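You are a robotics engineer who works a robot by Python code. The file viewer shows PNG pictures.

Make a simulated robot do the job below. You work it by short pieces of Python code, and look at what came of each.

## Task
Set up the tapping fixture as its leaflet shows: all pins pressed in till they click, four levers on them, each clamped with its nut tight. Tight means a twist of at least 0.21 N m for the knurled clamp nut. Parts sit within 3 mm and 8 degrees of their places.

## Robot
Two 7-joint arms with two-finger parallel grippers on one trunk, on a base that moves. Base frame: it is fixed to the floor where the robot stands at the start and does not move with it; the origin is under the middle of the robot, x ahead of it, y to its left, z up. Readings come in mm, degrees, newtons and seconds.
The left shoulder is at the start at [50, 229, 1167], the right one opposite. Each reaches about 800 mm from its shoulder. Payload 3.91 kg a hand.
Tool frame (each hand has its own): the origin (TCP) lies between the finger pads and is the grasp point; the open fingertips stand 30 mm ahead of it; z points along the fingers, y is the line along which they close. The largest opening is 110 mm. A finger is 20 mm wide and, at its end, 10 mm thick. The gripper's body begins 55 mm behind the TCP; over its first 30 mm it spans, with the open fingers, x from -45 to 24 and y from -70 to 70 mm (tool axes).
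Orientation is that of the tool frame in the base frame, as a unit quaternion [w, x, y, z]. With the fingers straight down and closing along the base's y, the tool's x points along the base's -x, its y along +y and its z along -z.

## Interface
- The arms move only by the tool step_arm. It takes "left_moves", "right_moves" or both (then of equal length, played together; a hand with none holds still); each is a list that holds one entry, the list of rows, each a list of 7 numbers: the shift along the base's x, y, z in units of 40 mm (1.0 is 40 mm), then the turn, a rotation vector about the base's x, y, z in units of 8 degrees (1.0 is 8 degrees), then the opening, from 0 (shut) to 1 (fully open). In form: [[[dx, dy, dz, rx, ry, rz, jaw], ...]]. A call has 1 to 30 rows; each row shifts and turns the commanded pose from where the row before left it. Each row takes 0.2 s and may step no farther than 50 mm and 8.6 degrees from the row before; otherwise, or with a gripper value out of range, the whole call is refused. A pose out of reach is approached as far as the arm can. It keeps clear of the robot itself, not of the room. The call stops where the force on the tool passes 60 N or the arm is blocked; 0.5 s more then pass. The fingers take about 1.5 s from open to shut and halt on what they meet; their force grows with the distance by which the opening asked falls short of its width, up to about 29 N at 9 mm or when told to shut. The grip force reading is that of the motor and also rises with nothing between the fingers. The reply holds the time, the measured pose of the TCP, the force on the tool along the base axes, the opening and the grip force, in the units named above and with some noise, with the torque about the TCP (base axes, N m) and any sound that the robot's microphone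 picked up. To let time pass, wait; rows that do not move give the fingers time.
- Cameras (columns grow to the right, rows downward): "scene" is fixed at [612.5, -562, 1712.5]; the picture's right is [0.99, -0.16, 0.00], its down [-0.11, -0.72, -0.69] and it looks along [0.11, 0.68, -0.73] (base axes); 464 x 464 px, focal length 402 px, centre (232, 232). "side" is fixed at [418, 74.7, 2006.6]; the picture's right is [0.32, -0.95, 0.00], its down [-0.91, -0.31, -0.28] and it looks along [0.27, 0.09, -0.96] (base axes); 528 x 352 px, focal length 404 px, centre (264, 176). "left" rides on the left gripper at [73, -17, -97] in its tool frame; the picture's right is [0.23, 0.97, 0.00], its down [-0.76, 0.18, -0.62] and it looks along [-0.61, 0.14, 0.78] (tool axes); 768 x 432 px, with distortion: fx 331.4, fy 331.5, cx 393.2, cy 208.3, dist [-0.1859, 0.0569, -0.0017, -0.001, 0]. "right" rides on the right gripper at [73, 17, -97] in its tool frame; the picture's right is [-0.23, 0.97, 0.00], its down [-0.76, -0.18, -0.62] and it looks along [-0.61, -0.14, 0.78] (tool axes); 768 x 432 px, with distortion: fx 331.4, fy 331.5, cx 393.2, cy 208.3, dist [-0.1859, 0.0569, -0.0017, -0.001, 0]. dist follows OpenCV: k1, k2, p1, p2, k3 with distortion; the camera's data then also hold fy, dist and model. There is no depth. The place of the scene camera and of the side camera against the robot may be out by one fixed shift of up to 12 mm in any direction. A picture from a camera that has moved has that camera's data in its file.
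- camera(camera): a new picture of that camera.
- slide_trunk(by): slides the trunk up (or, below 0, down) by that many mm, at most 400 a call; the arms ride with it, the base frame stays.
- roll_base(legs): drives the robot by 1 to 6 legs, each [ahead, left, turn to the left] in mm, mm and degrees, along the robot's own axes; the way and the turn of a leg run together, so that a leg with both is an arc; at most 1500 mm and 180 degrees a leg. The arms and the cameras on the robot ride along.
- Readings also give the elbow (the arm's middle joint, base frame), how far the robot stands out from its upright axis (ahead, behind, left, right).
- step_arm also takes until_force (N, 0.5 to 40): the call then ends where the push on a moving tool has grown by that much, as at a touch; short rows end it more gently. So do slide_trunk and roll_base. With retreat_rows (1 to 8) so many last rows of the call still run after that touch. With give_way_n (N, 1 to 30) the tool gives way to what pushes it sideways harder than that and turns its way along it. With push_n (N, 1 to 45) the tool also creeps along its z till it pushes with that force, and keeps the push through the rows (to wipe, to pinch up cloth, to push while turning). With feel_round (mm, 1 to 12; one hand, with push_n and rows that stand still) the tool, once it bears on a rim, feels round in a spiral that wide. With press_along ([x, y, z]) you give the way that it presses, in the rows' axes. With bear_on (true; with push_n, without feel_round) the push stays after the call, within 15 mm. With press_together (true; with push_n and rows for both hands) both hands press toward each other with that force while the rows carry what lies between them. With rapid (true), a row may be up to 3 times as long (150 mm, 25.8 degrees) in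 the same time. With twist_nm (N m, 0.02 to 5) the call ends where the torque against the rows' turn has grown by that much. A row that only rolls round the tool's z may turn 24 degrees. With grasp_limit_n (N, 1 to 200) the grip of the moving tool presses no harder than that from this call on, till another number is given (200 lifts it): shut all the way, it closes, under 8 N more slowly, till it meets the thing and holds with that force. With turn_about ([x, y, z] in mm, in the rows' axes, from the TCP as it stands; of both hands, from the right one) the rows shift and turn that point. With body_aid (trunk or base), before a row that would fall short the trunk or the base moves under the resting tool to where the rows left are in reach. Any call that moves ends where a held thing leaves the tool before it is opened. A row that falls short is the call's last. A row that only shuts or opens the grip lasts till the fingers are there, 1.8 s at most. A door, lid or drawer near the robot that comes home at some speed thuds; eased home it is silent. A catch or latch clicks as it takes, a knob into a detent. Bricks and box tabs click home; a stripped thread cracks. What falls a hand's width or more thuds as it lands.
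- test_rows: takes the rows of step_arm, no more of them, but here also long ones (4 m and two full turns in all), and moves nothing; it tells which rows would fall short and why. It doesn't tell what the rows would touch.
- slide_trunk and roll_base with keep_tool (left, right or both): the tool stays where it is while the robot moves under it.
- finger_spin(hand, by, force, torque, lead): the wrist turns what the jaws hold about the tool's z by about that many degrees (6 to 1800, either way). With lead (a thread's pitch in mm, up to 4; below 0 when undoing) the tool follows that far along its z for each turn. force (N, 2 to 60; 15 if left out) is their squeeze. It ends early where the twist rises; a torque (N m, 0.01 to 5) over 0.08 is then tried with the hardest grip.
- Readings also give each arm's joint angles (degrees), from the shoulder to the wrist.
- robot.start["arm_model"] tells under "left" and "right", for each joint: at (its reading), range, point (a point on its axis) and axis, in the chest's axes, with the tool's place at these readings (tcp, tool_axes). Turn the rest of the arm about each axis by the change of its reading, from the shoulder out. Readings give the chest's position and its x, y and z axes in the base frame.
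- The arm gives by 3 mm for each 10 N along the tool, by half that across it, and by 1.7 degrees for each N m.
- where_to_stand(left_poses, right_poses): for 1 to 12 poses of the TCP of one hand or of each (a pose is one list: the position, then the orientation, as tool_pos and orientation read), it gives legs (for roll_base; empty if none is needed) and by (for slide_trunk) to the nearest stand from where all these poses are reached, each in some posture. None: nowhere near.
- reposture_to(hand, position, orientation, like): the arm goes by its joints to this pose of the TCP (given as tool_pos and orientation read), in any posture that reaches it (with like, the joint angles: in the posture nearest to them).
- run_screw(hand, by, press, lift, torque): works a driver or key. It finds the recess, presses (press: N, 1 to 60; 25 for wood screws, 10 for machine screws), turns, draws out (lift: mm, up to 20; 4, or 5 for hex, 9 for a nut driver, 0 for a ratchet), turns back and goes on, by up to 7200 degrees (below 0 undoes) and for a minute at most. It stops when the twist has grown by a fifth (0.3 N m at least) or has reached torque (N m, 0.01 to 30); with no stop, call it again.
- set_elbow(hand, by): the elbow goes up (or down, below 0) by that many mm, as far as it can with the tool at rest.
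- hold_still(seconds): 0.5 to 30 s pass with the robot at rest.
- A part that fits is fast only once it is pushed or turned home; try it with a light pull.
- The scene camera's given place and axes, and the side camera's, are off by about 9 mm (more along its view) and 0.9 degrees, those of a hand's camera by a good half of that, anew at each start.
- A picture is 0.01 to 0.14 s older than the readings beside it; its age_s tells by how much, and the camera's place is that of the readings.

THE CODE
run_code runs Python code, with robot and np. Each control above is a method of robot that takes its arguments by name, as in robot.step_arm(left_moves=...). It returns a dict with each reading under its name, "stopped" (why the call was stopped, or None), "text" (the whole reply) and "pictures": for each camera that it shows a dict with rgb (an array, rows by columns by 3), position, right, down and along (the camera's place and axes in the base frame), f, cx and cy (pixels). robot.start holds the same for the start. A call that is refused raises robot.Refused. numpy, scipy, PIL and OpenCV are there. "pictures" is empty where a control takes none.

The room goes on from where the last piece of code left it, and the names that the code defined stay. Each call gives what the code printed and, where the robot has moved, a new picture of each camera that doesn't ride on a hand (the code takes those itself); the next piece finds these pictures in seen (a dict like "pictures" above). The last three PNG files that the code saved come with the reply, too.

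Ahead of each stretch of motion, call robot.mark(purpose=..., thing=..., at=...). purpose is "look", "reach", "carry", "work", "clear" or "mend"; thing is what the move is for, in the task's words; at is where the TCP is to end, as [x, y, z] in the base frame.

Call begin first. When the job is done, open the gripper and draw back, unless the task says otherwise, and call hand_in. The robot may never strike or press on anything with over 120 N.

Request:
begin()

```text
The code runs in /workdir/runs/start0.
time: 0.0
left_tool_pos: [434.7, 309.4, 1157.9]
left_orientation: [0.0, 0.0, 1.0, 0.0]
left_contact_force: [0.6, 0.0, -0.3]
left_torque: [0.0, 0.01, -0.01]
left_finger_gap: 109.9
left_grasp_force: 0.1
left_joint angles: [-26.6, 134.5, 34.7, 97.4, 128.6, -85.1, 29.4]
left_elbow: [166.3, 442.1, 1364.4]
right_tool_pos: [393.5, -138.1, 1206.1]
right_orientation: [0.0, 0.001, 1.0, 0.0]
right_contact_force: [-0.5, -0.1, -0.4]
right_torque: [-0.02, 0.02, 0.0]
right_finger_gap: 109.9
right_grasp_force: 0.0
right_joint angles: [109.3, 34.4, -71.3, 100.0, -67.1, 115.2, -106.6]
right_elbow: [299.1, -387.6, 1258.0]
trunk travel left (down, up): [-387.0, 116.0]
robot x, y, heading: [0.2, 0.2, -0.0]
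stands out: [481.0, 295.0, 516.0, 456.0]
chest position: [0.6, -0.5, 1167.4]
chest axes: [[1.0, 0.0, 0.0], [0.0, 1.0, 0.0], [0.0, 0.0, 1.0]]
at 0 s; pictures: scene, side
```

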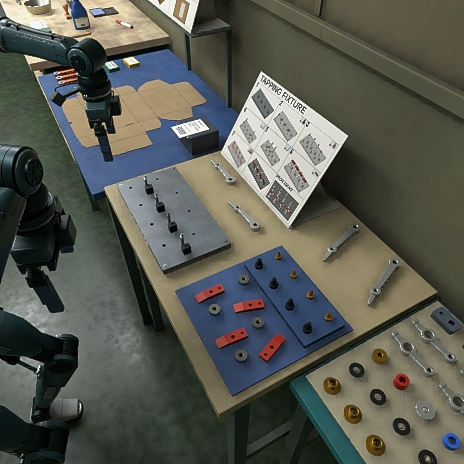

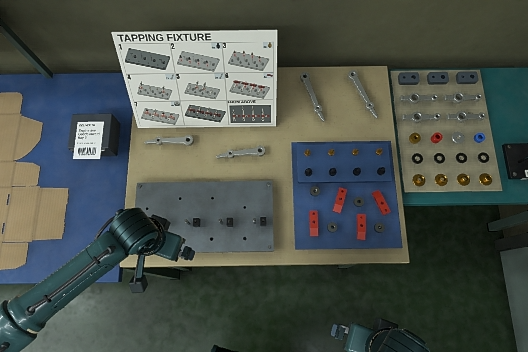

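```python
from PIL import Image
import cv2
print(robot.start.keys())
for k,v in robot.start.items():
    if k not in('pictures','text'): print(k,v)
def save(p,name,sc=1,box=None):
    im=Image.fromarray(p['rgb'] if isinstance(p,dict) else p)
    if box: im=im.crop(box)
    if sc!=1: im=im.resize((int(im.width*sc),int(im.height*sc)),Image.LANCZOS)
    im.save(name)
P={}
for c in ['scene','side','left','right']:
    r=robot.camera(camera=c); P[c]=r['pictures'][c]
    print(c,{k:v for k,v in P[c].items() if k!='rgb'})
save(P['side'],'a.png',3,(100,20,430,280))
save(P['scene'],'b.png',3,(90,60,450,420))
save(P['left'],'c.png',1.5)
```

```text
dict_keys(['stopped', 'text', 'time', 'left_tool_pos', 'left_orientation', 'left_contact_force', 'left_torque', 'left_finger_gap', 'left_grasp_force', 'left_joint angles', 'left_elbow', 'right_tool_pos', 'right_orientation', 'right_contact_force', 'right_torque', 'right_finger_gap', 'right_grasp_force', 'right_joint angles', 'right_elbow', 'trunk travel left (down, up)', 'robot x, y, heading', 'stands out', 'chest position', 'chest axes', 'pictures', 'arm_model'])
stopped None
time 0.0
left_tool_pos [434.7, 309.4, 1157.9]
left_orientation [0.0, 0.0, 1.0, 0.0]
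left_contact_force [0.6, 0.0, -0.3]
left_torque [0.0, 0.01, -0.01]
left_finger_gap 109.9
left_grasp_force 0.1
left_joint angles [-26.6, 134.5, 34.7, 97.4, 128.6, -85.1, 29.4]
left_elbow [166.3, 442.1, 1364.4]
right_tool_pos [393.5, -138.1, 1206.1]
right_orientation [0.0, 0.001, 1.0, 0.0]
right_contact_force [-0.5, -0.1, -0.4]
right_torque [-0.02, 0.02, 0.0]
right_finger_gap 109.9
right_grasp_force 0.0
right_joint angles [109.3, 34.4, -71.3, 100.0, -67.1, 115.2, -106.6]
right_elbow [299.1, -387.6, 1258.0]
trunk travel left (down, up) [-387.0, 116.0]
robot x, y, heading [0.2, 0.2, -0.0]
stands out [481.0, 295.0, 516.0, 456.0]
chest position [0.6, -0.5, 1167.4]
chest axes [[1.0, 0.0, 0.0], [0.0, 1.0, 0.0], [0.0, 0.0, 1.0]]
arm_model {'left': {'at': [-26.58, 134.52, 34.73, 97.42, 128.56, -85.09, 29.36], 'range': [[-66.0, 170.0], [-23.0, 147.0], [-147.0, 147.0], [2.0, 144.0], [-164.0, 164.0], [-115.0, 115.0], [-172.0, 172.0]], 'point': [[50.0, 164.6, 0.0], [50.0, 229.0, 0.0], [79.2, 295.3, 58.3], [165.6, 442.0, 194.3], [257.6, 408.3, 198.5], [434.8, 308.7, 181.1], [434.8, 308.7, 126.1]], 'axis': [[0.0, -1.0, 0.0], [0.8943, 0.0, -0.4475], [-0.3138, -0.713, -0.627], [0.2473, 0.5762, -0.779], [-0.8686, 0.4882, 0.0854], [-0.49, -0.8717, -0.0002], [-0.0003, -0.0001, 1.0]], 'slides': [False, False, False, False, False, False, False], 'tcp': [434.8, 308.7, -8.9], 'tool_axes': [[-1.0, -0.0004, -0.0003], [-0.0004, 1.0, 0.0001], [0.0003, 0.0001, -1.0]]}, 'right': {'at': [109.34, 34.4, -71.3, 99.96, -67.1, 115.16, -106.57], 'range': [[-66.0, 170.0], [-23.0, 147.0], [-147.0, 147.0], [2.0, 144.0], [-164.0, 164.0], [-115.0, 115.0], [-172.0, 172.0]], 'point': [[50.0, -164.6, 0.0], [50.0, -229.0, 0.0], [122.4, -281.5, 25.4], [299.3, -388.5, 94.3], [340.8, -313.6, 142.2], [393.5, -136.7, 228.9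], [393.5, -136.7, 173.9]], 'axis': [[0.0, -1.0, 0.0], [0.3312, 0.0, -0.9436], [0.7786, -0.565, 0.2732], [-0.4846, -0.2645, 0.8338], [0.2581, 0.8675, 0.4252], [-0.9585, 0.2851, 0.0], [0.0, 0.0, -1.0]], 'slides': [False, False, False, False, False, False, False], 'tcp': [393.5, -136.7, 38.9], 'tool_axes': [[-1.0, -0.0001, 0.0], [-0.0001, 1.0, 0.0], [0.0, 0.0, -1.0]]}}
scene {'position': array([ 612.5, -562. , 1712.5]), 'right': array([ 0.9876, -0.1567,  0.    ]), 'down': array([-0.1138, -0.7173, -0.6874]), 'along': array([ 0.1077,  0.6789, -0.7263]), 'f': 402.4, 'cx': 232.0, 'cy': 232.0, 'age_s': 0.06}
side {'position': array([ 418. ,   74.7, 2006.6]), 'right': array([ 0.3208, -0.9472,  0.    ]), 'down': array([-0.9082, -0.3076, -0.2837]), 'along': array([ 0.2687,  0.091 , -0.9589]), 'f': 403.5, 'cx': 264.0, 'cy': 176.0, 'age_s': 0.042}
left {'position': array([ 362. ,  291.3, 1254.1]), 'right': array([-2.274e-01,  9.739e-01, -6.000e-04]), 'down': array([0.7626, 0.1785, 0.6218]), 'along': array([ 0.6056,  0.1409, -0.7832]), 'f': 331.4, 'cx': 393.2, 'cy': 208.3, 'fy': 331.5, 'dist': array([-0.1859,  0.0569, -0.0017, -0.001 ,  0.    ]), 'model': 'radial', 'age_s': 0.038}
right {'position': array([ 320.9, -118.5, 1303.6]), 'right': array([2.245e-01, 9.745e-01, 1.000e-04]), 'down': array([ 0.7622, -0.1757,  0.6231]), 'along': array([ 0.6072, -0.1397, -0.7822]), 'f': 331.4, 'cx': 393.2, 'cy': 208.3, 'fy': 331.5, 'dist': array([-0.1859,  0.0569, -0.0017, -0.001 ,  0.    ]), 'model': 'radial', 'age_s': 0.03}
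at 0 s; pictures: a.png, b.png, c.png
```

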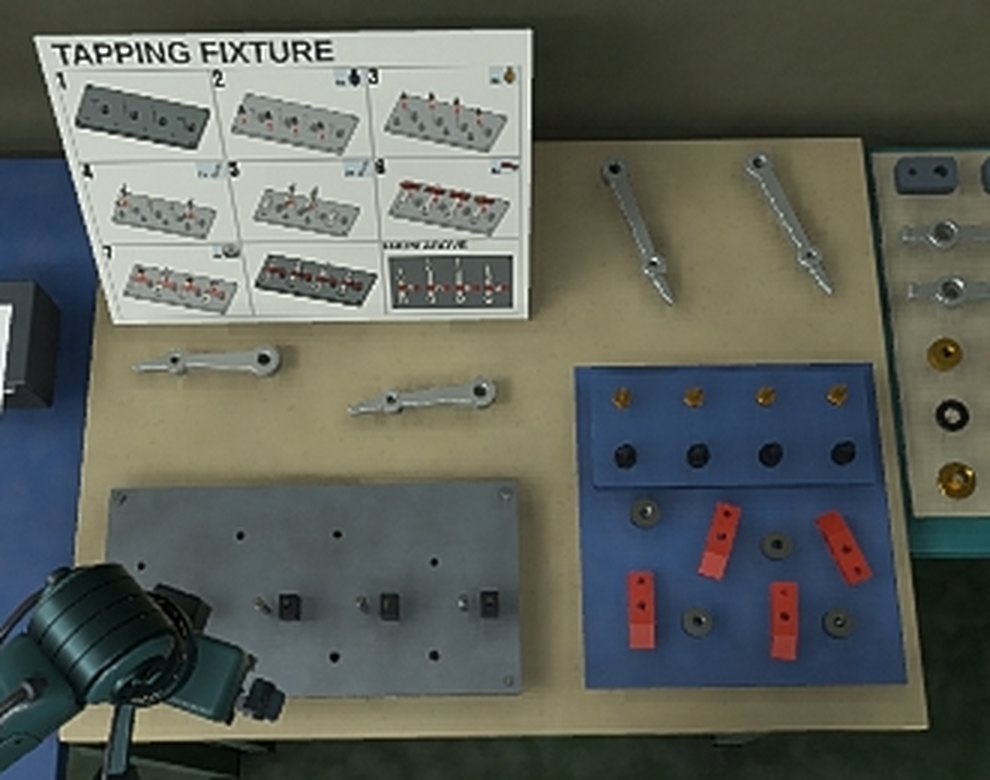

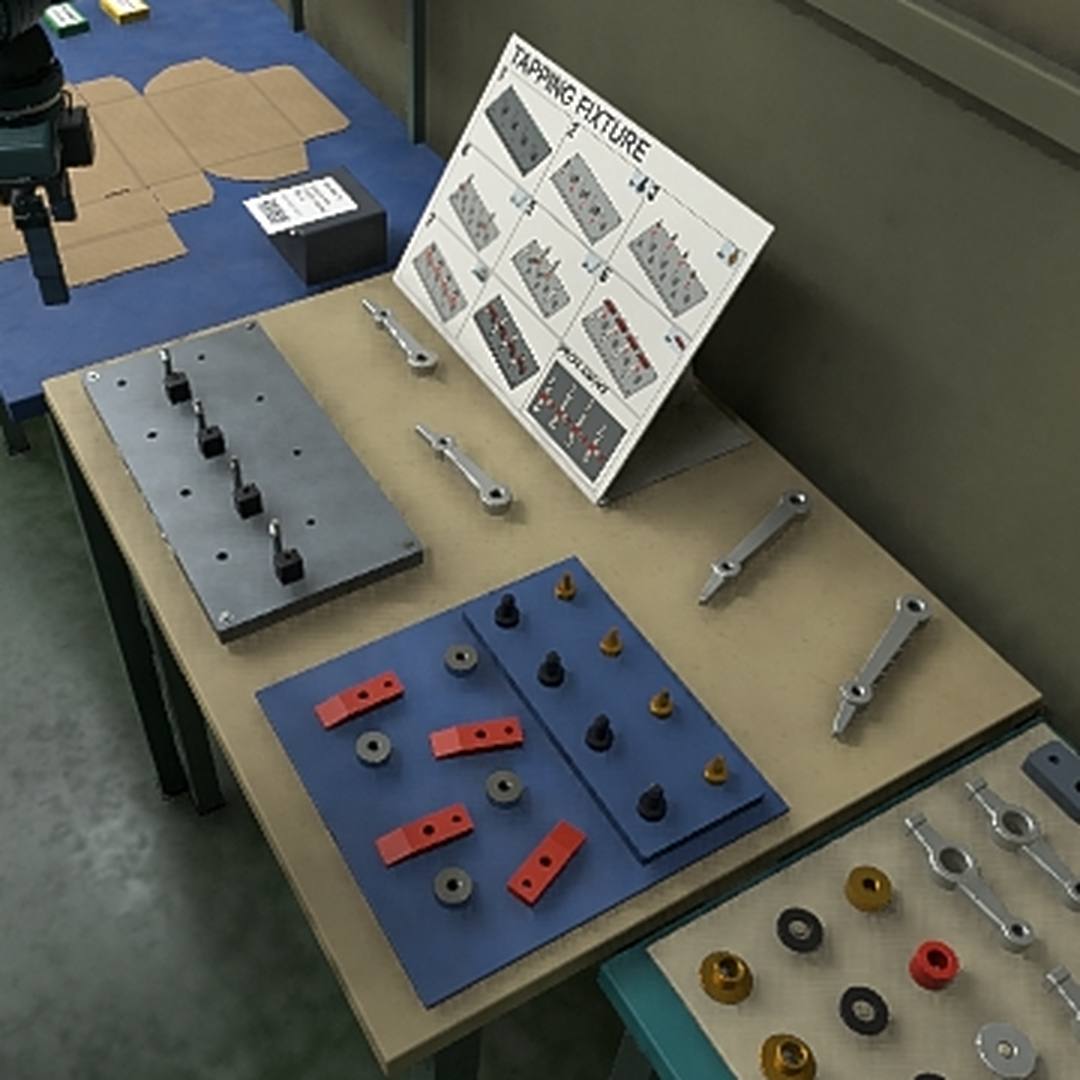

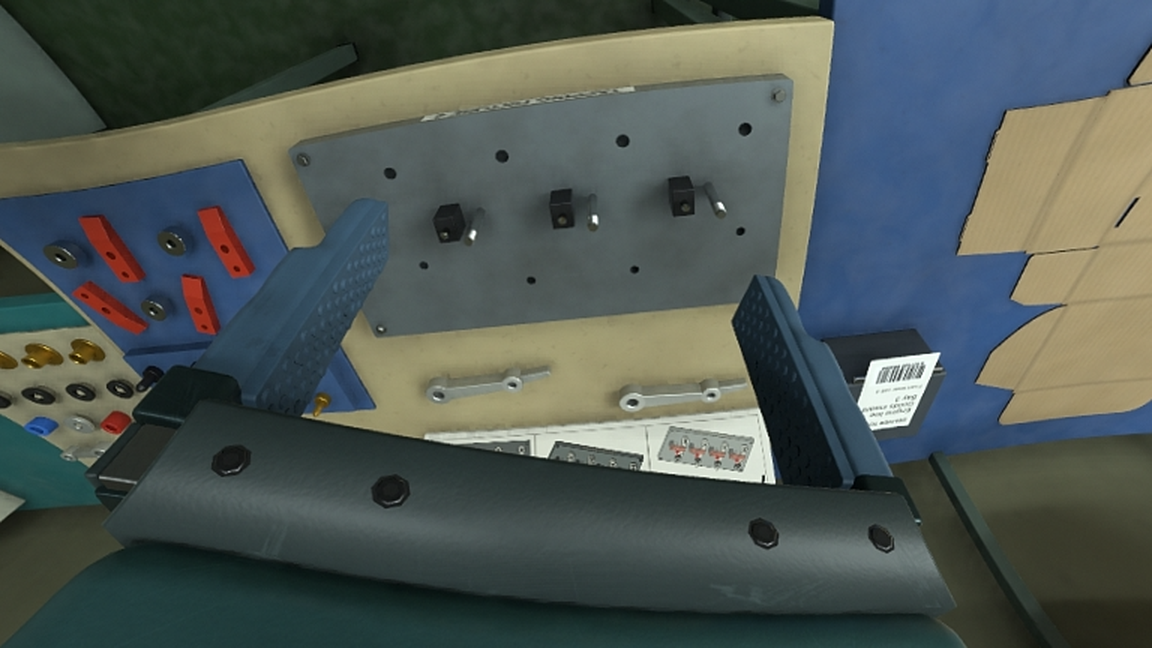

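```python
def avg(c,n=8):
    ims=[];p=None
    for i in range(n):
        p=robot.camera(camera=c)['pictures'][c]; ims.append(p['rgb'].astype(float))
    p=dict(p); p['rgb']=np.clip(np.mean(ims,0),0,255).astype(np.uint8); return p
for c in P: P[c]=avg(c,6)
P0=dict(P)
save(P['side'],'a.png',7,(105,25,285,135))
save(P['scene'],'b.png',7,(215,65,355,235))
save(P['right'],'c.png',2)
```

```text
at 0 s; pictures: a.png, b.png, c.png
```

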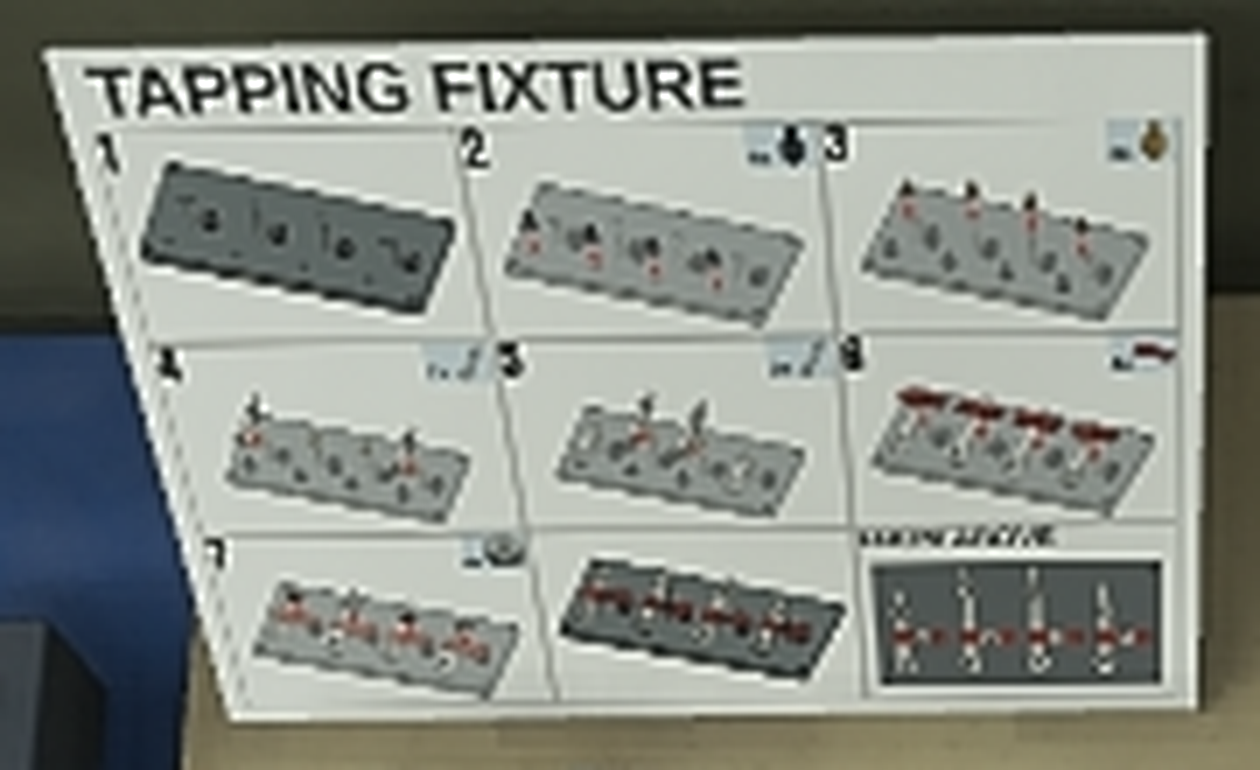

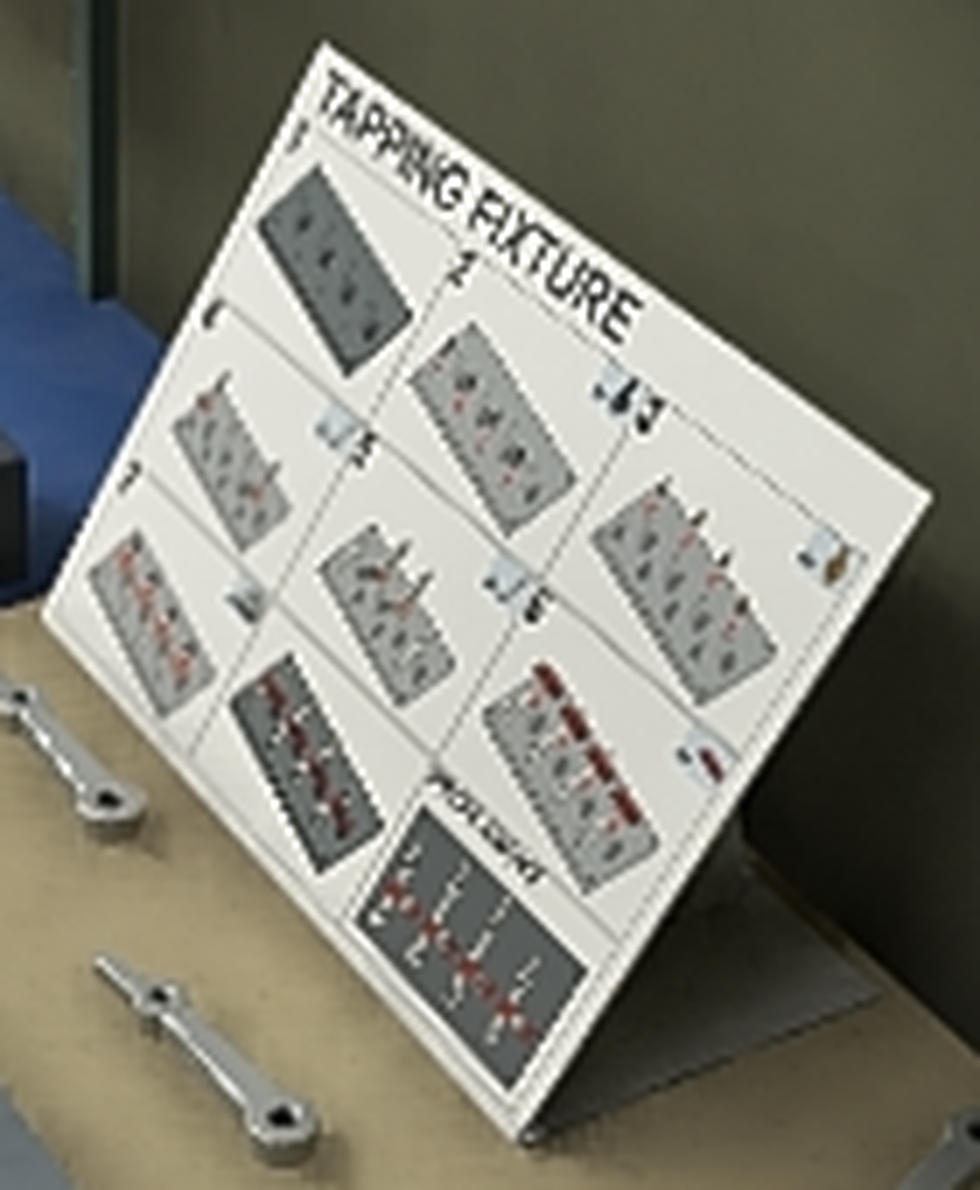

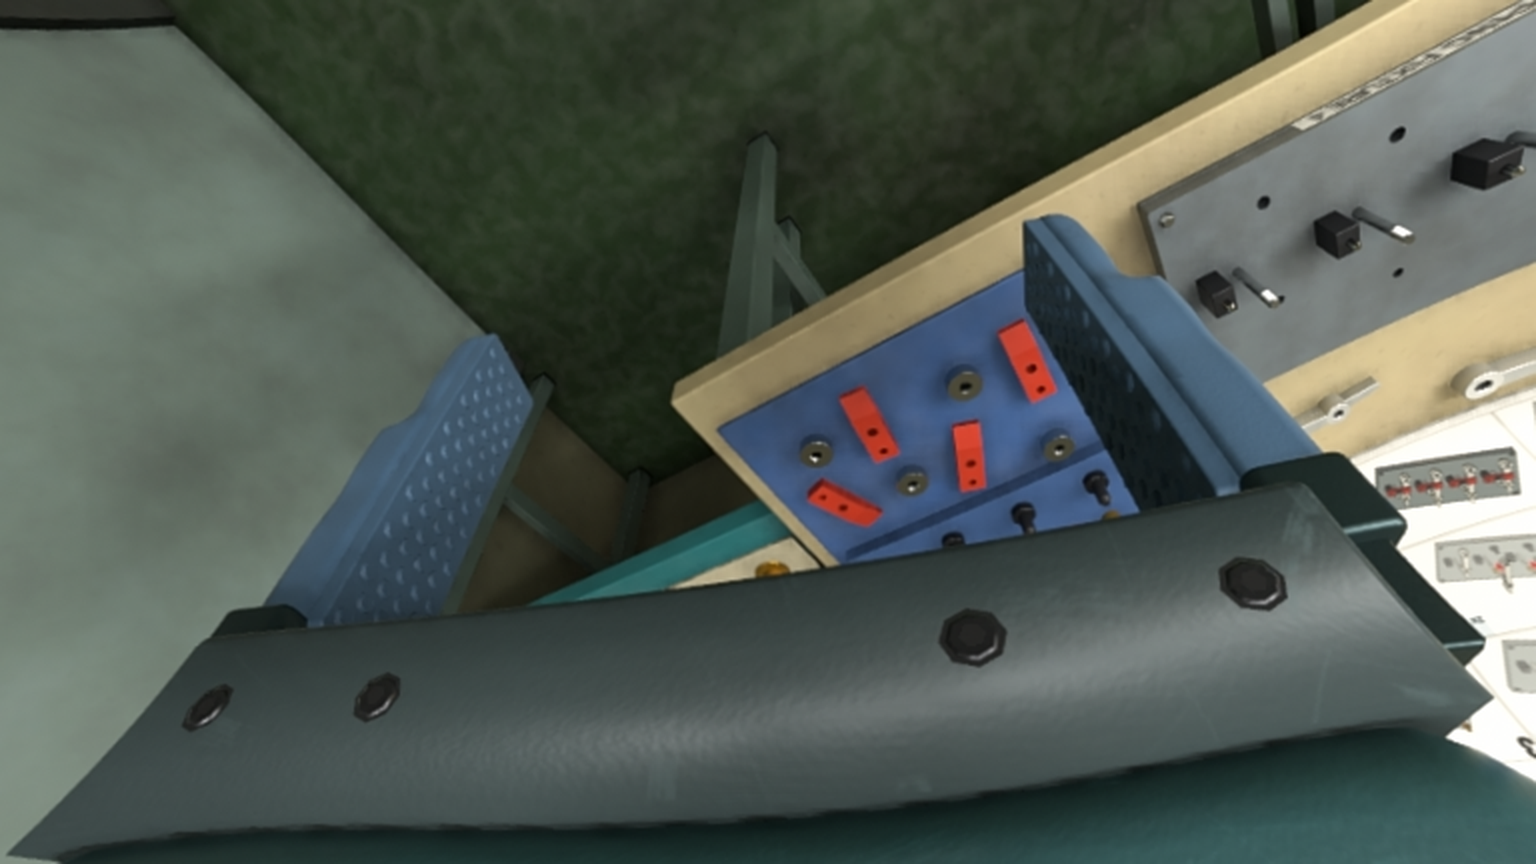

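```python
from PIL import ImageDraw
from scipy.spatial.transform import Rotation as Rot
from scipy.optimize import least_squares
def camR(p): 
    M=np.array([p['right'],p['down'],p['along']]); u,s,vt=np.linalg.svd(M); return u@vt
def proj(p,X):
    X=np.atleast_2d(np.array(X,float)); c=(X-p['position'])@camR(p).T
    x=c[:,0]/c[:,2]; y=c[:,1]/c[:,2]
    if 'dist' in p:
        k1,k2,p1,p2,k3=p['dist']; r2=x*x+y*y; g=1+k1*r2+k2*r2**2+k3*r2**3
        x,y=x*g+2*p1*x*y+p2*(r2+2*x*x), y*g+p1*(r2+2*y*y)+2*p2*x*y
    return np.stack([p['f']*x+p['cx'],p.get('fy',p['f'])*y+p['cy']],1)
def ray(p,uv):
    x=(uv[0]-p['cx'])/p['f']; y=(uv[1]-p['cy'])/p.get('fy',p['f'])
    if 'dist' in p:
        k1,k2,p1,p2,k3=p['dist']; x0,y0=x,y
        for i in range(50):
            r2=x*x+y*y; g=1+k1*r2+k2*r2**2
            x,y=(x0-2*p1*x*y-p2*(r2+2*x*x))/g,(y0-p1*(r2+2*y*y)-2*p2*x*y)/g
    d=np.array([x,y,1.])@camR(p); return d/np.linalg.norm(d)
def onz(p,uv,z):
    d=ray(p,uv); return p['position']+d*(z-p['position'][2])/d[2]
def tri(obs):
    A=np.zeros((3,3));b=np.zeros(3)
    for p,uv in obs:
        d=ray(p,uv);M=np.eye(3)-np.outer(d,d);A+=M;b+=M@p['position']
    X=np.linalg.solve(A,b); return X,[np.round(proj(p,X)[0]-uv,1) for p,uv in obs]
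def grid(p,name,box,sc,step=10,pts=None):
    im=Image.fromarray(p['rgb']).crop(box).resize((int((box[2]-box[0])*sc),int((box[3]-box[1])*sc)),Image.BICUBIC)
    d=ImageDraw.Draw(im)
    for u in range((box[0]//step+1)*step,box[2],step):
        d.line([((u-box[0])*sc,0),((u-box[0])*sc,8)],fill='yellow'); d.text(((u-box[0])*sc-8,9),str(u),fill='yellow')
    for v in range((box[1]//step+1)*step,box[3],step):
        d.line([(0,(v-box[1])*sc),(8,(v-box[1])*sc)],fill='yellow'); d.text((10,(v-box[1])*sc-5),str(v),fill='yellow')
    if pts is not None:
        for u,v in pts:
            x,y=(u-box[0])*sc,(v-box[1])*sc
            d.line([(x-4,y),(x+4,y)],fill='lime');d.line([(x,y-4),(x,y+4)],fill='lime')
    im.save(name)
grid(P['side'],'a.png',(120,60,420,270),5)
grid(P['scene'],'b.png',(100,150,420,410),4)
grid(P['left'],'c.png',(0,30,560,310),3,20)
```

```text
at 0 s; pictures: a.png, b.png, c.png
```

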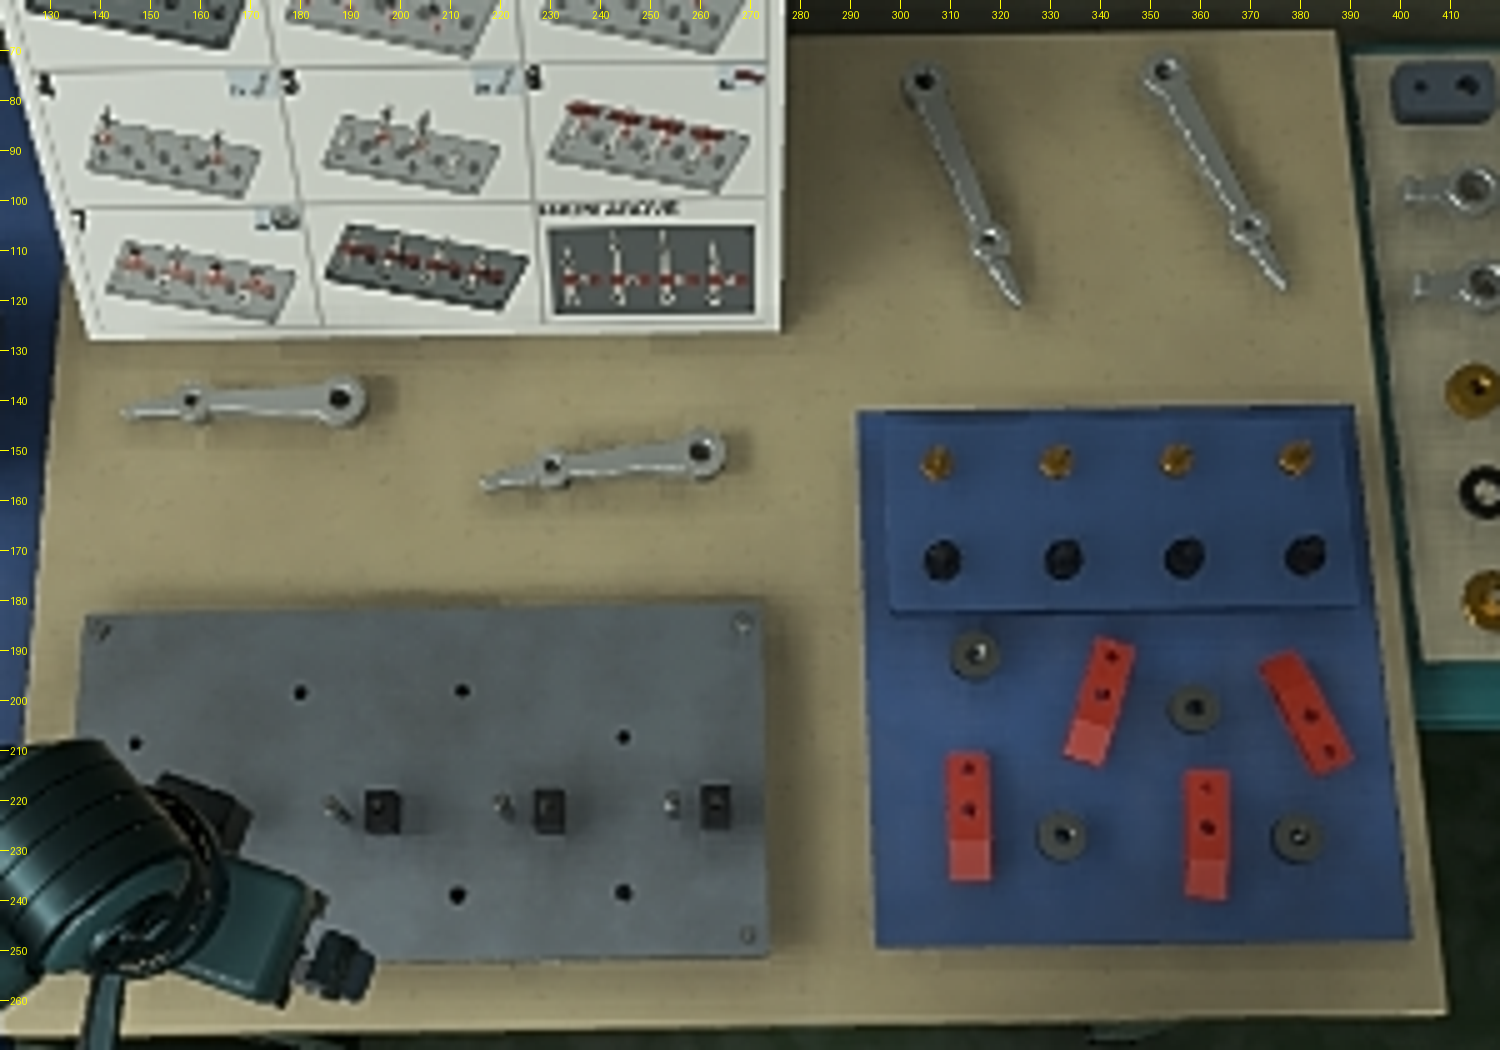

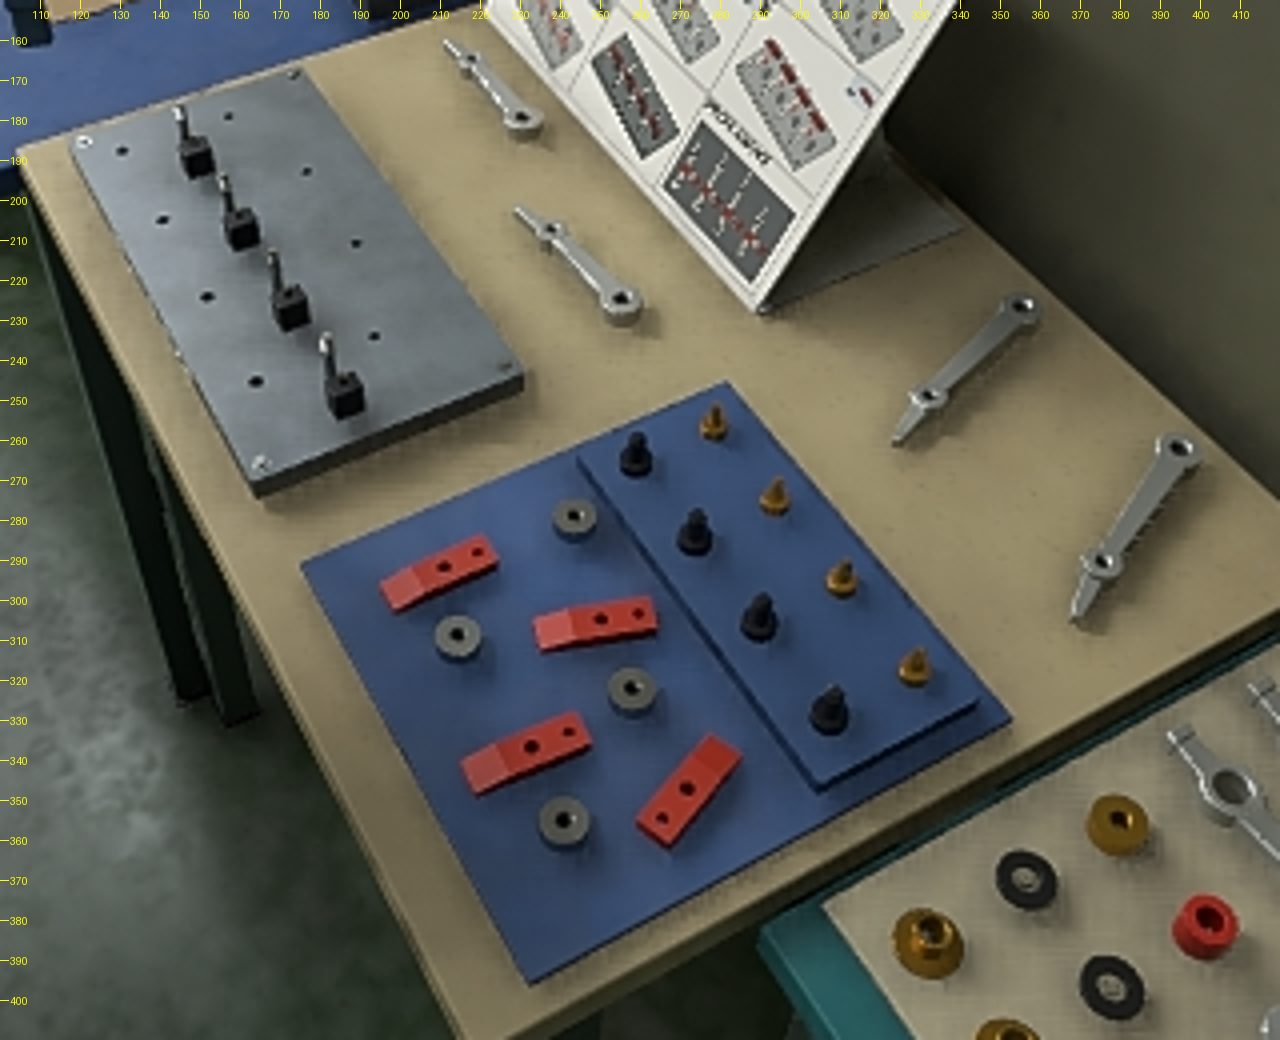

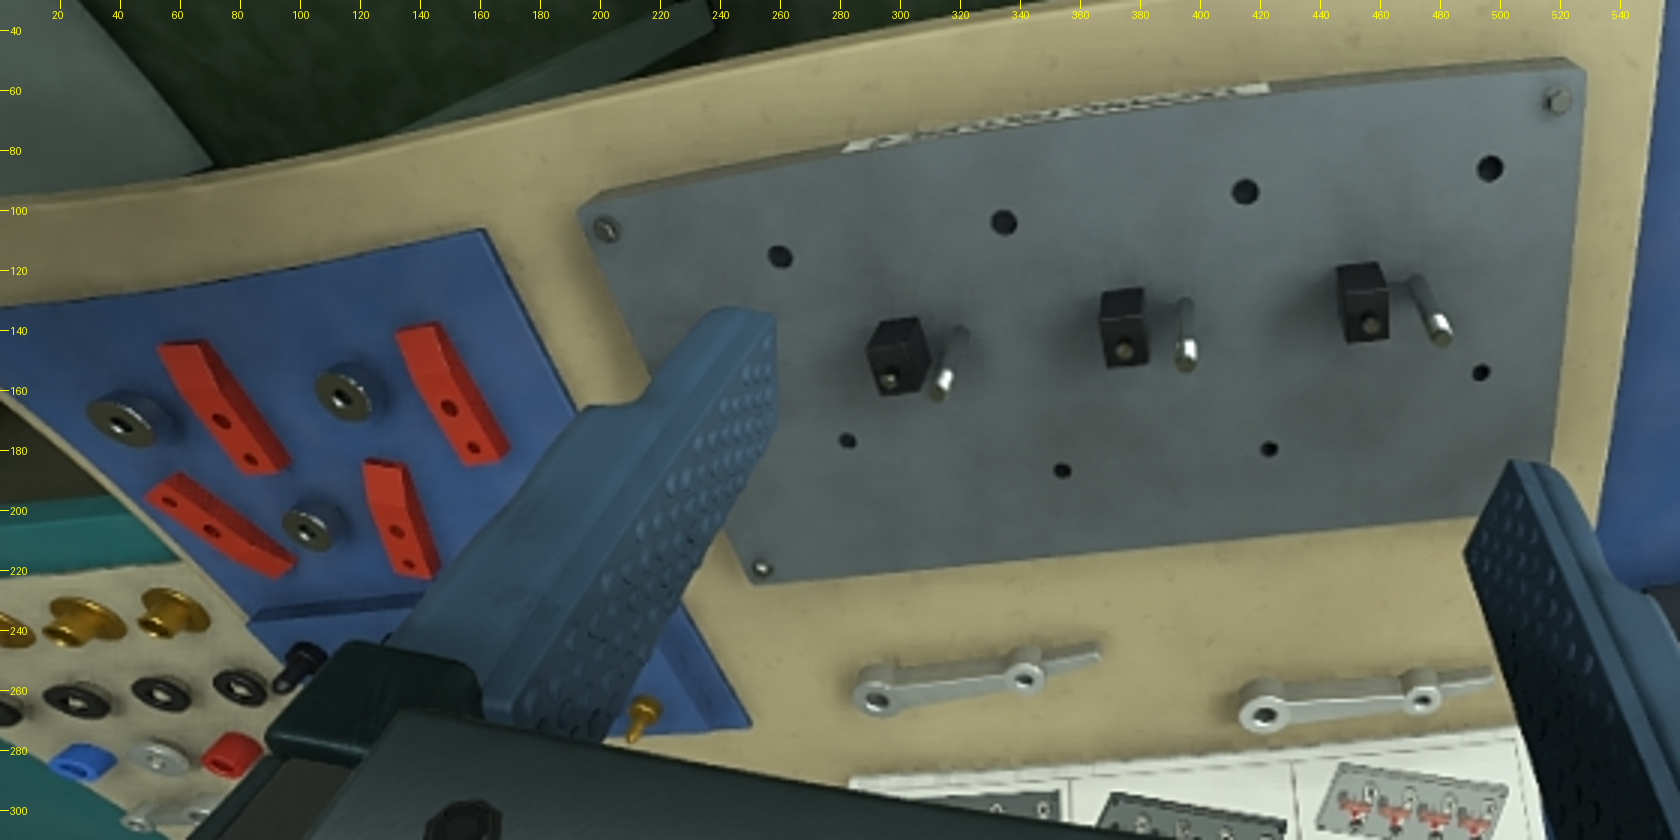

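```python
def cv(d,o,s): return {k:(o[0]+v[0]/s,o[1]+v[1]/s) for k,v in d.items()}
O={}
O['side']=cv(dict(B4=(624,892),B3=(457,895),S1=(135,743),S2=(300,692),S3=(462,690),S4=(624,737),FL=(101,629),FR=(743,624),NR=(748,935),N1=(975,654),N2=(1194,707),N3=(1062,835),N4=(1298,836),C1m=(968,810),C1e=(968,768),C2m=(1102,694),C2e=(1112,656),C3m=(1207,827),C3e=(1206,787),C4m=(1311,715),C4e=(1329,750),L1b=(339,398),L1s=(191,400),L2b=(700,452),L2s=(551,466),L3b=(924,81),L3s=(988,239),L4b=(1164,71),L4s=(1249,224)),(120,60),5)
O['scene']=cv(dict(B1=(122,151),B2=(163,220),B3=(207,296),B4=(256,381),S1=(229,116),S2=(307,171),S3=(356,243),S4=(374,336),NL=(84,142),FL=(294,75),FR=(505,366),NR=(261,463),N1=(574,516),N2=(632,688),N3=(457,635),N4=(563,820),C1m=(444,566),C1e=(477,552),C2m=(601,619),C2e=(638,613),C3m=(531,746),C3e=(568,732),C4m=(687,789),C4e=(662,818),L1b=(522,117),L1s=(468,62),L2b=(620,298),L2s=(551,229),L3b=(1022,306),L3s=(927,395),L4b=(1178,448),L4s=(1101,561)),(100,150),4)
O['left']=cv(dict(B1=(1490,168),B2=(1245,191),B3=(1003,222),B4=(780,256),S1=(1481,372),S2=(1269,449),S3=(1062,470),S4=(847,440),NL=(1557,101),NR=(605,230),FR=(761,568),N3=(342,397),N4=(120,424),N2=(306,530),C1m=(449,408),C1e=(473,447),C2m=(396,531),C2e=(408,564),C3m=(222,421),C3e=(250,459),C4m=(211,530),C4e=(169,501),L1b=(1265,714),L1s=(1422,699),L2b=(876,700),L2s=(1025,679)),(0,30),3)
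O['right']=cv(dict(B4=(1263,202),B3=(1397,134),S4=(1398,272),NR=(1166,219),N1=(1059,447),N2=(912,483),N3=(965,384),N4=(816,453),C1m=(1032,368),C1e=(1041,389),C2m=(970,463),C2e=(972,482),C3m=(872,432),C3e=(883,451),C4m=(843,503),C4e=(819,494),L1b=(1484,384),L2s=(1337,411)),(0,0),2)
names=sorted(set(sum([list(o) for o in O.values()],[])))
X0={}
for n in names:
    obs=[(P0[c],O[c][n]) for c in O if n in O[c]]
    X0[n],r=tri(obs)
def adj(p,d):
    q=dict(p); R=Rot.from_rotvec(np.radians(d[3:6])).as_matrix(); M=camR(p)@R.T
    q['position']=p['position']+d[:3]; q['right'],q['down'],q['along']=M; return q
cams=list(O)
def res(x):
    r=[]
    for i,c in enumerate(cams):
        d=x[6*i:6*i+6]; q=adj(P0[c],d)
        for n,uv in O[c].items():
            j=names.index(n); r+=list((proj(q,x[24+3*j:27+3*j])[0]-uv)/0.35)
        s=(8,0.6) if c in('side','scene') else (3,0.35)
        r+=list(d[:3]/s[0])+list(d[3:]/s[1])
    return np.array(r)
s=least_squares(res,np.r_[np.zeros(24),np.concatenate([X0[n] for n in names])],loss='soft_l1')
print(np.round(s.x[:24].reshape(4,6),2),np.std(s.fun))
X={n:s.x[24+3*j:27+3*j] for j,n in enumerate(names)}
for n in names: print(n,np.round(X[n],1))
Q={c:adj(P0[c],s.x[6*i:6*i+6]) for i,c in enumerate(cams)}
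ADJ={c:s.x[6*i:6*i+6].copy() for i,c in enumerate(cams)}
for i in '1234': print(i,np.linalg.norm(X['B'+i]-X['S'+i]),np.linalg.norm(X[f'L{i}b']-X[f'L{i}s']),np.linalg.norm(X[f'C{i}m']-X[f'C{i}e']))
```

```text
[[-4.01e+00  8.10e-01  3.16e+00 -3.20e-01  6.00e-02  3.60e-01]
 [-3.07e+00 -9.67e+00 -3.67e+00  5.00e-02  9.00e-02  2.10e-01]
 [-2.67e+00 -5.40e-01  3.28e+00 -2.50e-01  4.00e-02 -3.90e-01]
 [ 1.15e+01  1.42e+00 -3.10e+00 -6.00e-02  1.00e-02 -2.00e-02]] 11.053372384878788
B1 [443.8 426.1 896.1]
B2 [474.8 340.  896.7]
B3 [506.3 253.9 896.6]
B4 [537.4 168.1 896.6]
C1e [666.4   9.9 892.3]
C1m [644.6   2.6 892.7]
C2e [755.7 -49.3 892.4]
C2m [732.9 -50.  892.1]
C3e [ 701.  -120.7  892.4]
C3m [ 679.1 -126.5  892.5]
C4e [ 742.3 -180.5  891.7]
C4m [ 759.1 -165.   891.8]
FL [580.6 500.6 896.2]
FR [704.3 155.9 897.1]
L1b [758.  428.  888.7]
L1s [727.3 510.1 888.4]
L2b [796.1 214.1 890. ]
L2s [759.5 294.  888.3]
L3b [1076.3  163.4  888.3]
L3s [984.1  93.8 888.1]
L4b [1130.8   23.4  888.9]
L4s [1045.9  -54.   889. ]
N1 [729.9  25.5 895.7]
N2 [ 740.9 -101.3  896.3]
N3 [646.4 -50.4 896.5]
N4 [ 688.6 -174.9  896.9]
NL [413.8 440.9 896.3]
NR [537.8  96.2 898.2]
S1 [526.2 456.2 895.3]
S2 [583.7 379.7 895.7]
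S3 [614.6 293.5 896.2]
S4 [617.5 198.6 898.7]
1 87.7390917410709 87.59677794038535 22.917386320323324
2 115.949510055308 87.89511488984573 22.858615954063065
3 115.2825117873081 115.53458807785348 22.69623932643642
4 85.76053281067102 114.87020865157668 22.865855707723806
at 0 s; pictures: none, as the robot has not moved
```

```python
np.set_printoptions(suppress=True,linewidth=160)
for c in cams:
    print(c,[(n,np.round(proj(Q[c],X[n])[0]-uv,1).tolist()) for n,uv in O[c].items() if np.linalg.norm(proj(Q[c],X[n])[0]-uv)>0.5])
grid(P['right'],'c.png',(330,30,768,300),3.5,20,pts=proj(P0['right'],[X[n] for n in names]))
```

```text
side [('S4', [-0.5, 0.3])]
scene [('S4', [-0.7, -0.6]), ('L1s', [0.7, -0.8])]
left []
right [('S4', [-57.7, 12.8]), ('C3m', [0.2, -0.5]), ('C3e', [0.1, -0.7]), ('C4m', [-0.4, 1.2]), ('C4e', [1.3, 0.6])]
at 0 s; pictures: c.png
```

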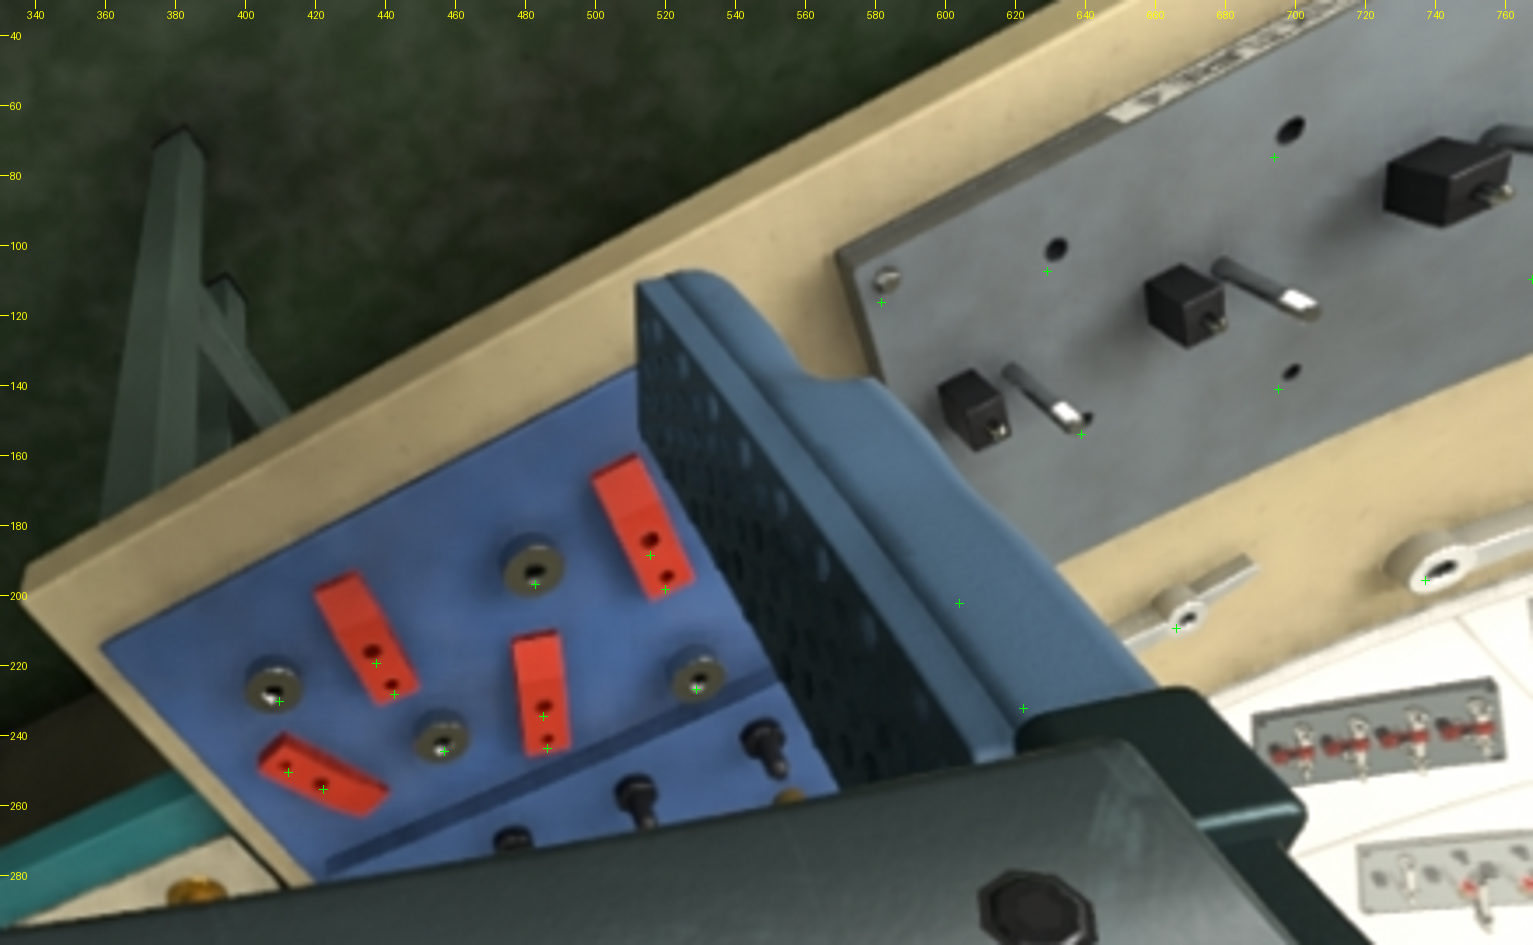

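```python
O['right']['S3']=O['right'].pop('S4')
s=least_squares(res,s.x,loss='soft_l1')
print(np.round(s.x[:24].reshape(4,6),2),np.std(s.fun))
X={n:s.x[24+3*j:27+3*j] for j,n in enumerate(names)}
Q={c:adj(P0[c],s.x[6*i:6*i+6]) for i,c in enumerate(cams)}
ADJ={c:s.x[6*i:6*i+6].copy() for i,c in enumerate(cams)}
v=X['B1']-X['B4']; TH=np.degrees(np.arctan2(-v[0],v[1])); print('table angle',TH)
RT=Rot.from_euler('z',TH,degrees=True).as_matrix()
for n in names: print(n,np.round(X[n],1),np.round(X[n]@RT,1))
def T2(sd,sc):
    Xx,r=tri([(Q['side'],(120+sd[0]/5,60+sd[1]/5)),(Q['scene'],(100+sc[0]/4,150+sc[1]/4))]); return np.round(Xx,1),np.round(Xx@RT,1),r
print('mat NL',T2((877,948),(301,566)))
print('mat NR',T2((1413,938),(531,983)))
print('mat FL',T2((857,411),(726,380)))
print('mat FR',T2((1354,405),(1012,718)))
print('rack NL',T2((891,609),(577,455)))
print('rack NR',T2((1359,603),(820,783)))
print('leaf BR',T2((783,331),(757,310)))
print('leaf TR',tri([(Q['side'],(105+1205/7,25+35/7)),(Q['scene'],(215+932/7,65+493/7))])[0]@RT)
print('leaf TL',tri([(Q['side'],(105+45/7,25+50/7)),(Q['scene'],(215+323/7,65+42/7))])[0]@RT)
grid(P['scene'],'a.png',(240,240,360,355),10)
grid(P['side'],'b.png',(290,138,400,188),12)
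```

```text
[[-3.86  0.32  3.34 -0.3   0.07  0.36]
 [-2.99 -9.99 -3.66  0.04  0.09  0.21]
 [-2.72 -0.57  3.09 -0.23  0.03 -0.38]
 [11.21  1.57 -2.99 -0.09  0.01 -0.03]] 0.6459866571967192
table angle 19.91580301493793
B1 [443.9 426.5 895.5] [562.6 249.8 895.5]
B2 [474.9 340.2 896.1] [562.4 158.1 896.1]
B3 [506.2 254.1 896.3] [562.5  66.4 896.3]
B4 [537.4 168.3 896.3] [562.6 -24.9 896.3]
C1e [666.6   9.9 891.8] [ 630.1 -217.8  891.8]
C1m [644.8   2.6 892.2] [ 607.1 -217.2  892.2]
C2e [756.  -49.3 891.9] [ 694.  -303.9  891.9]
C2m [733.2 -50.  891.6] [ 672.3 -296.7  891.6]
C3e [ 701.3 -120.7  891.8] [ 618.2 -352.4  891.8]
C3m [ 679.3 -126.6  891.9] [ 595.6 -350.4  891.9]
C4e [ 742.6 -180.6  891.1] [ 636.6 -422.7  891.1]
C4m [ 759.4 -165.1  891.2] [ 657.7 -413.9  891.2]
FL [580.8 501.  895.6] [716.7 273.2 895.6]
FR [704.6 155.9 896.6] [715.6 -93.4 896.6]
L1b [758.1 428.3 888.2] [858.7 144.5 888.2]
L1s [727.7 510.5 887.9] [858.  232.1 887.9]
L2b [796.4 214.2 889.5] [821.8 -69.9 889.5]
L2s [759.8 294.3 887.9] [814.6  17.9 887.9]
L3b [1076.9  163.5  887.8] [1068.2 -213.1  887.8]
L3s [984.6  93.9 887.6] [ 957.7 -247.1  887.6]
L4b [1131.4   23.4  888.4] [1071.7 -363.4  888.4]
L4s [1046.4  -54.   888.5] [ 965.4 -407.2  888.5]
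N1 [730.2  25.6 895.1] [ 695.2 -224.7  895.1]
N2 [ 741.2 -101.4  895.8] [ 662.4 -347.8  895.8]
N3 [646.6 -50.4 896. ] [ 590.8 -267.7  896. ]
N4 [ 688.9 -175.   896.3] [ 588.1 -399.2  896.3]
NL [413.8 441.3 895.6] [539.4 273.9 895.6]
NR [537.8  96.3 897.8] [538.4 -92.7 897.8]
S1 [526.4 456.6 894.7] [650.4 250.  894.7]
S2 [583.9 380.  895.2] [678.4 158.3 895.2]
S3 [614.8 293.6 895.8] [678.1  66.6 895.8]
S4 [619.5 197.9 896. ] [649.8 -24.9 896. ]
mat NL (array([557. ,  26.6, 876.8]), array([ 532.8, -164.7,  876.8]), [array([ 0. , -0.2]), array([-0.2,  0.1])])
mat NR (array([ 659. , -252.9,  880.9]), array([ 533.4, -462.3,  880.9]), [array([ 0. , -0.1]), array([-0.1,  0. ])])
mat FL (array([855.7, 135.3, 878.8]), array([ 850.6, -164.2,  878.8]), [array([ 0. , -0.1]), array([-0.1,  0. ])])
mat FR (array([ 956.6, -145.1,  880.1]), array([ 850. , -462.3,  880.1]), [array([ 0., -0.]), array([-0.,  0.])])
rack NL (array([741.7,  78.5, 888.5]), array([ 724.1, -178.8,  888.5]), [array([-0. ,  0.1]), array([ 0.1, -0.1])])
rack NR (array([ 832.1, -174.6,  894.6]), array([ 722.8, -447.6,  894.6]), [array([ 0., -0.]), array([-0.,  0.])])
leaf BR (array([890.7, 193.6, 882.1]), array([ 903.4, -121.4,  882.1]), [array([ 0.1, -0.6]), array([-0.6,  0.3])])
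leaf TR [1054.61173405 -117.44451458 1137.7228899 ]
leaf TL [1053.82514087  299.69518555 1136.22013475]
at 0 s; pictures: a.png, b.png
```

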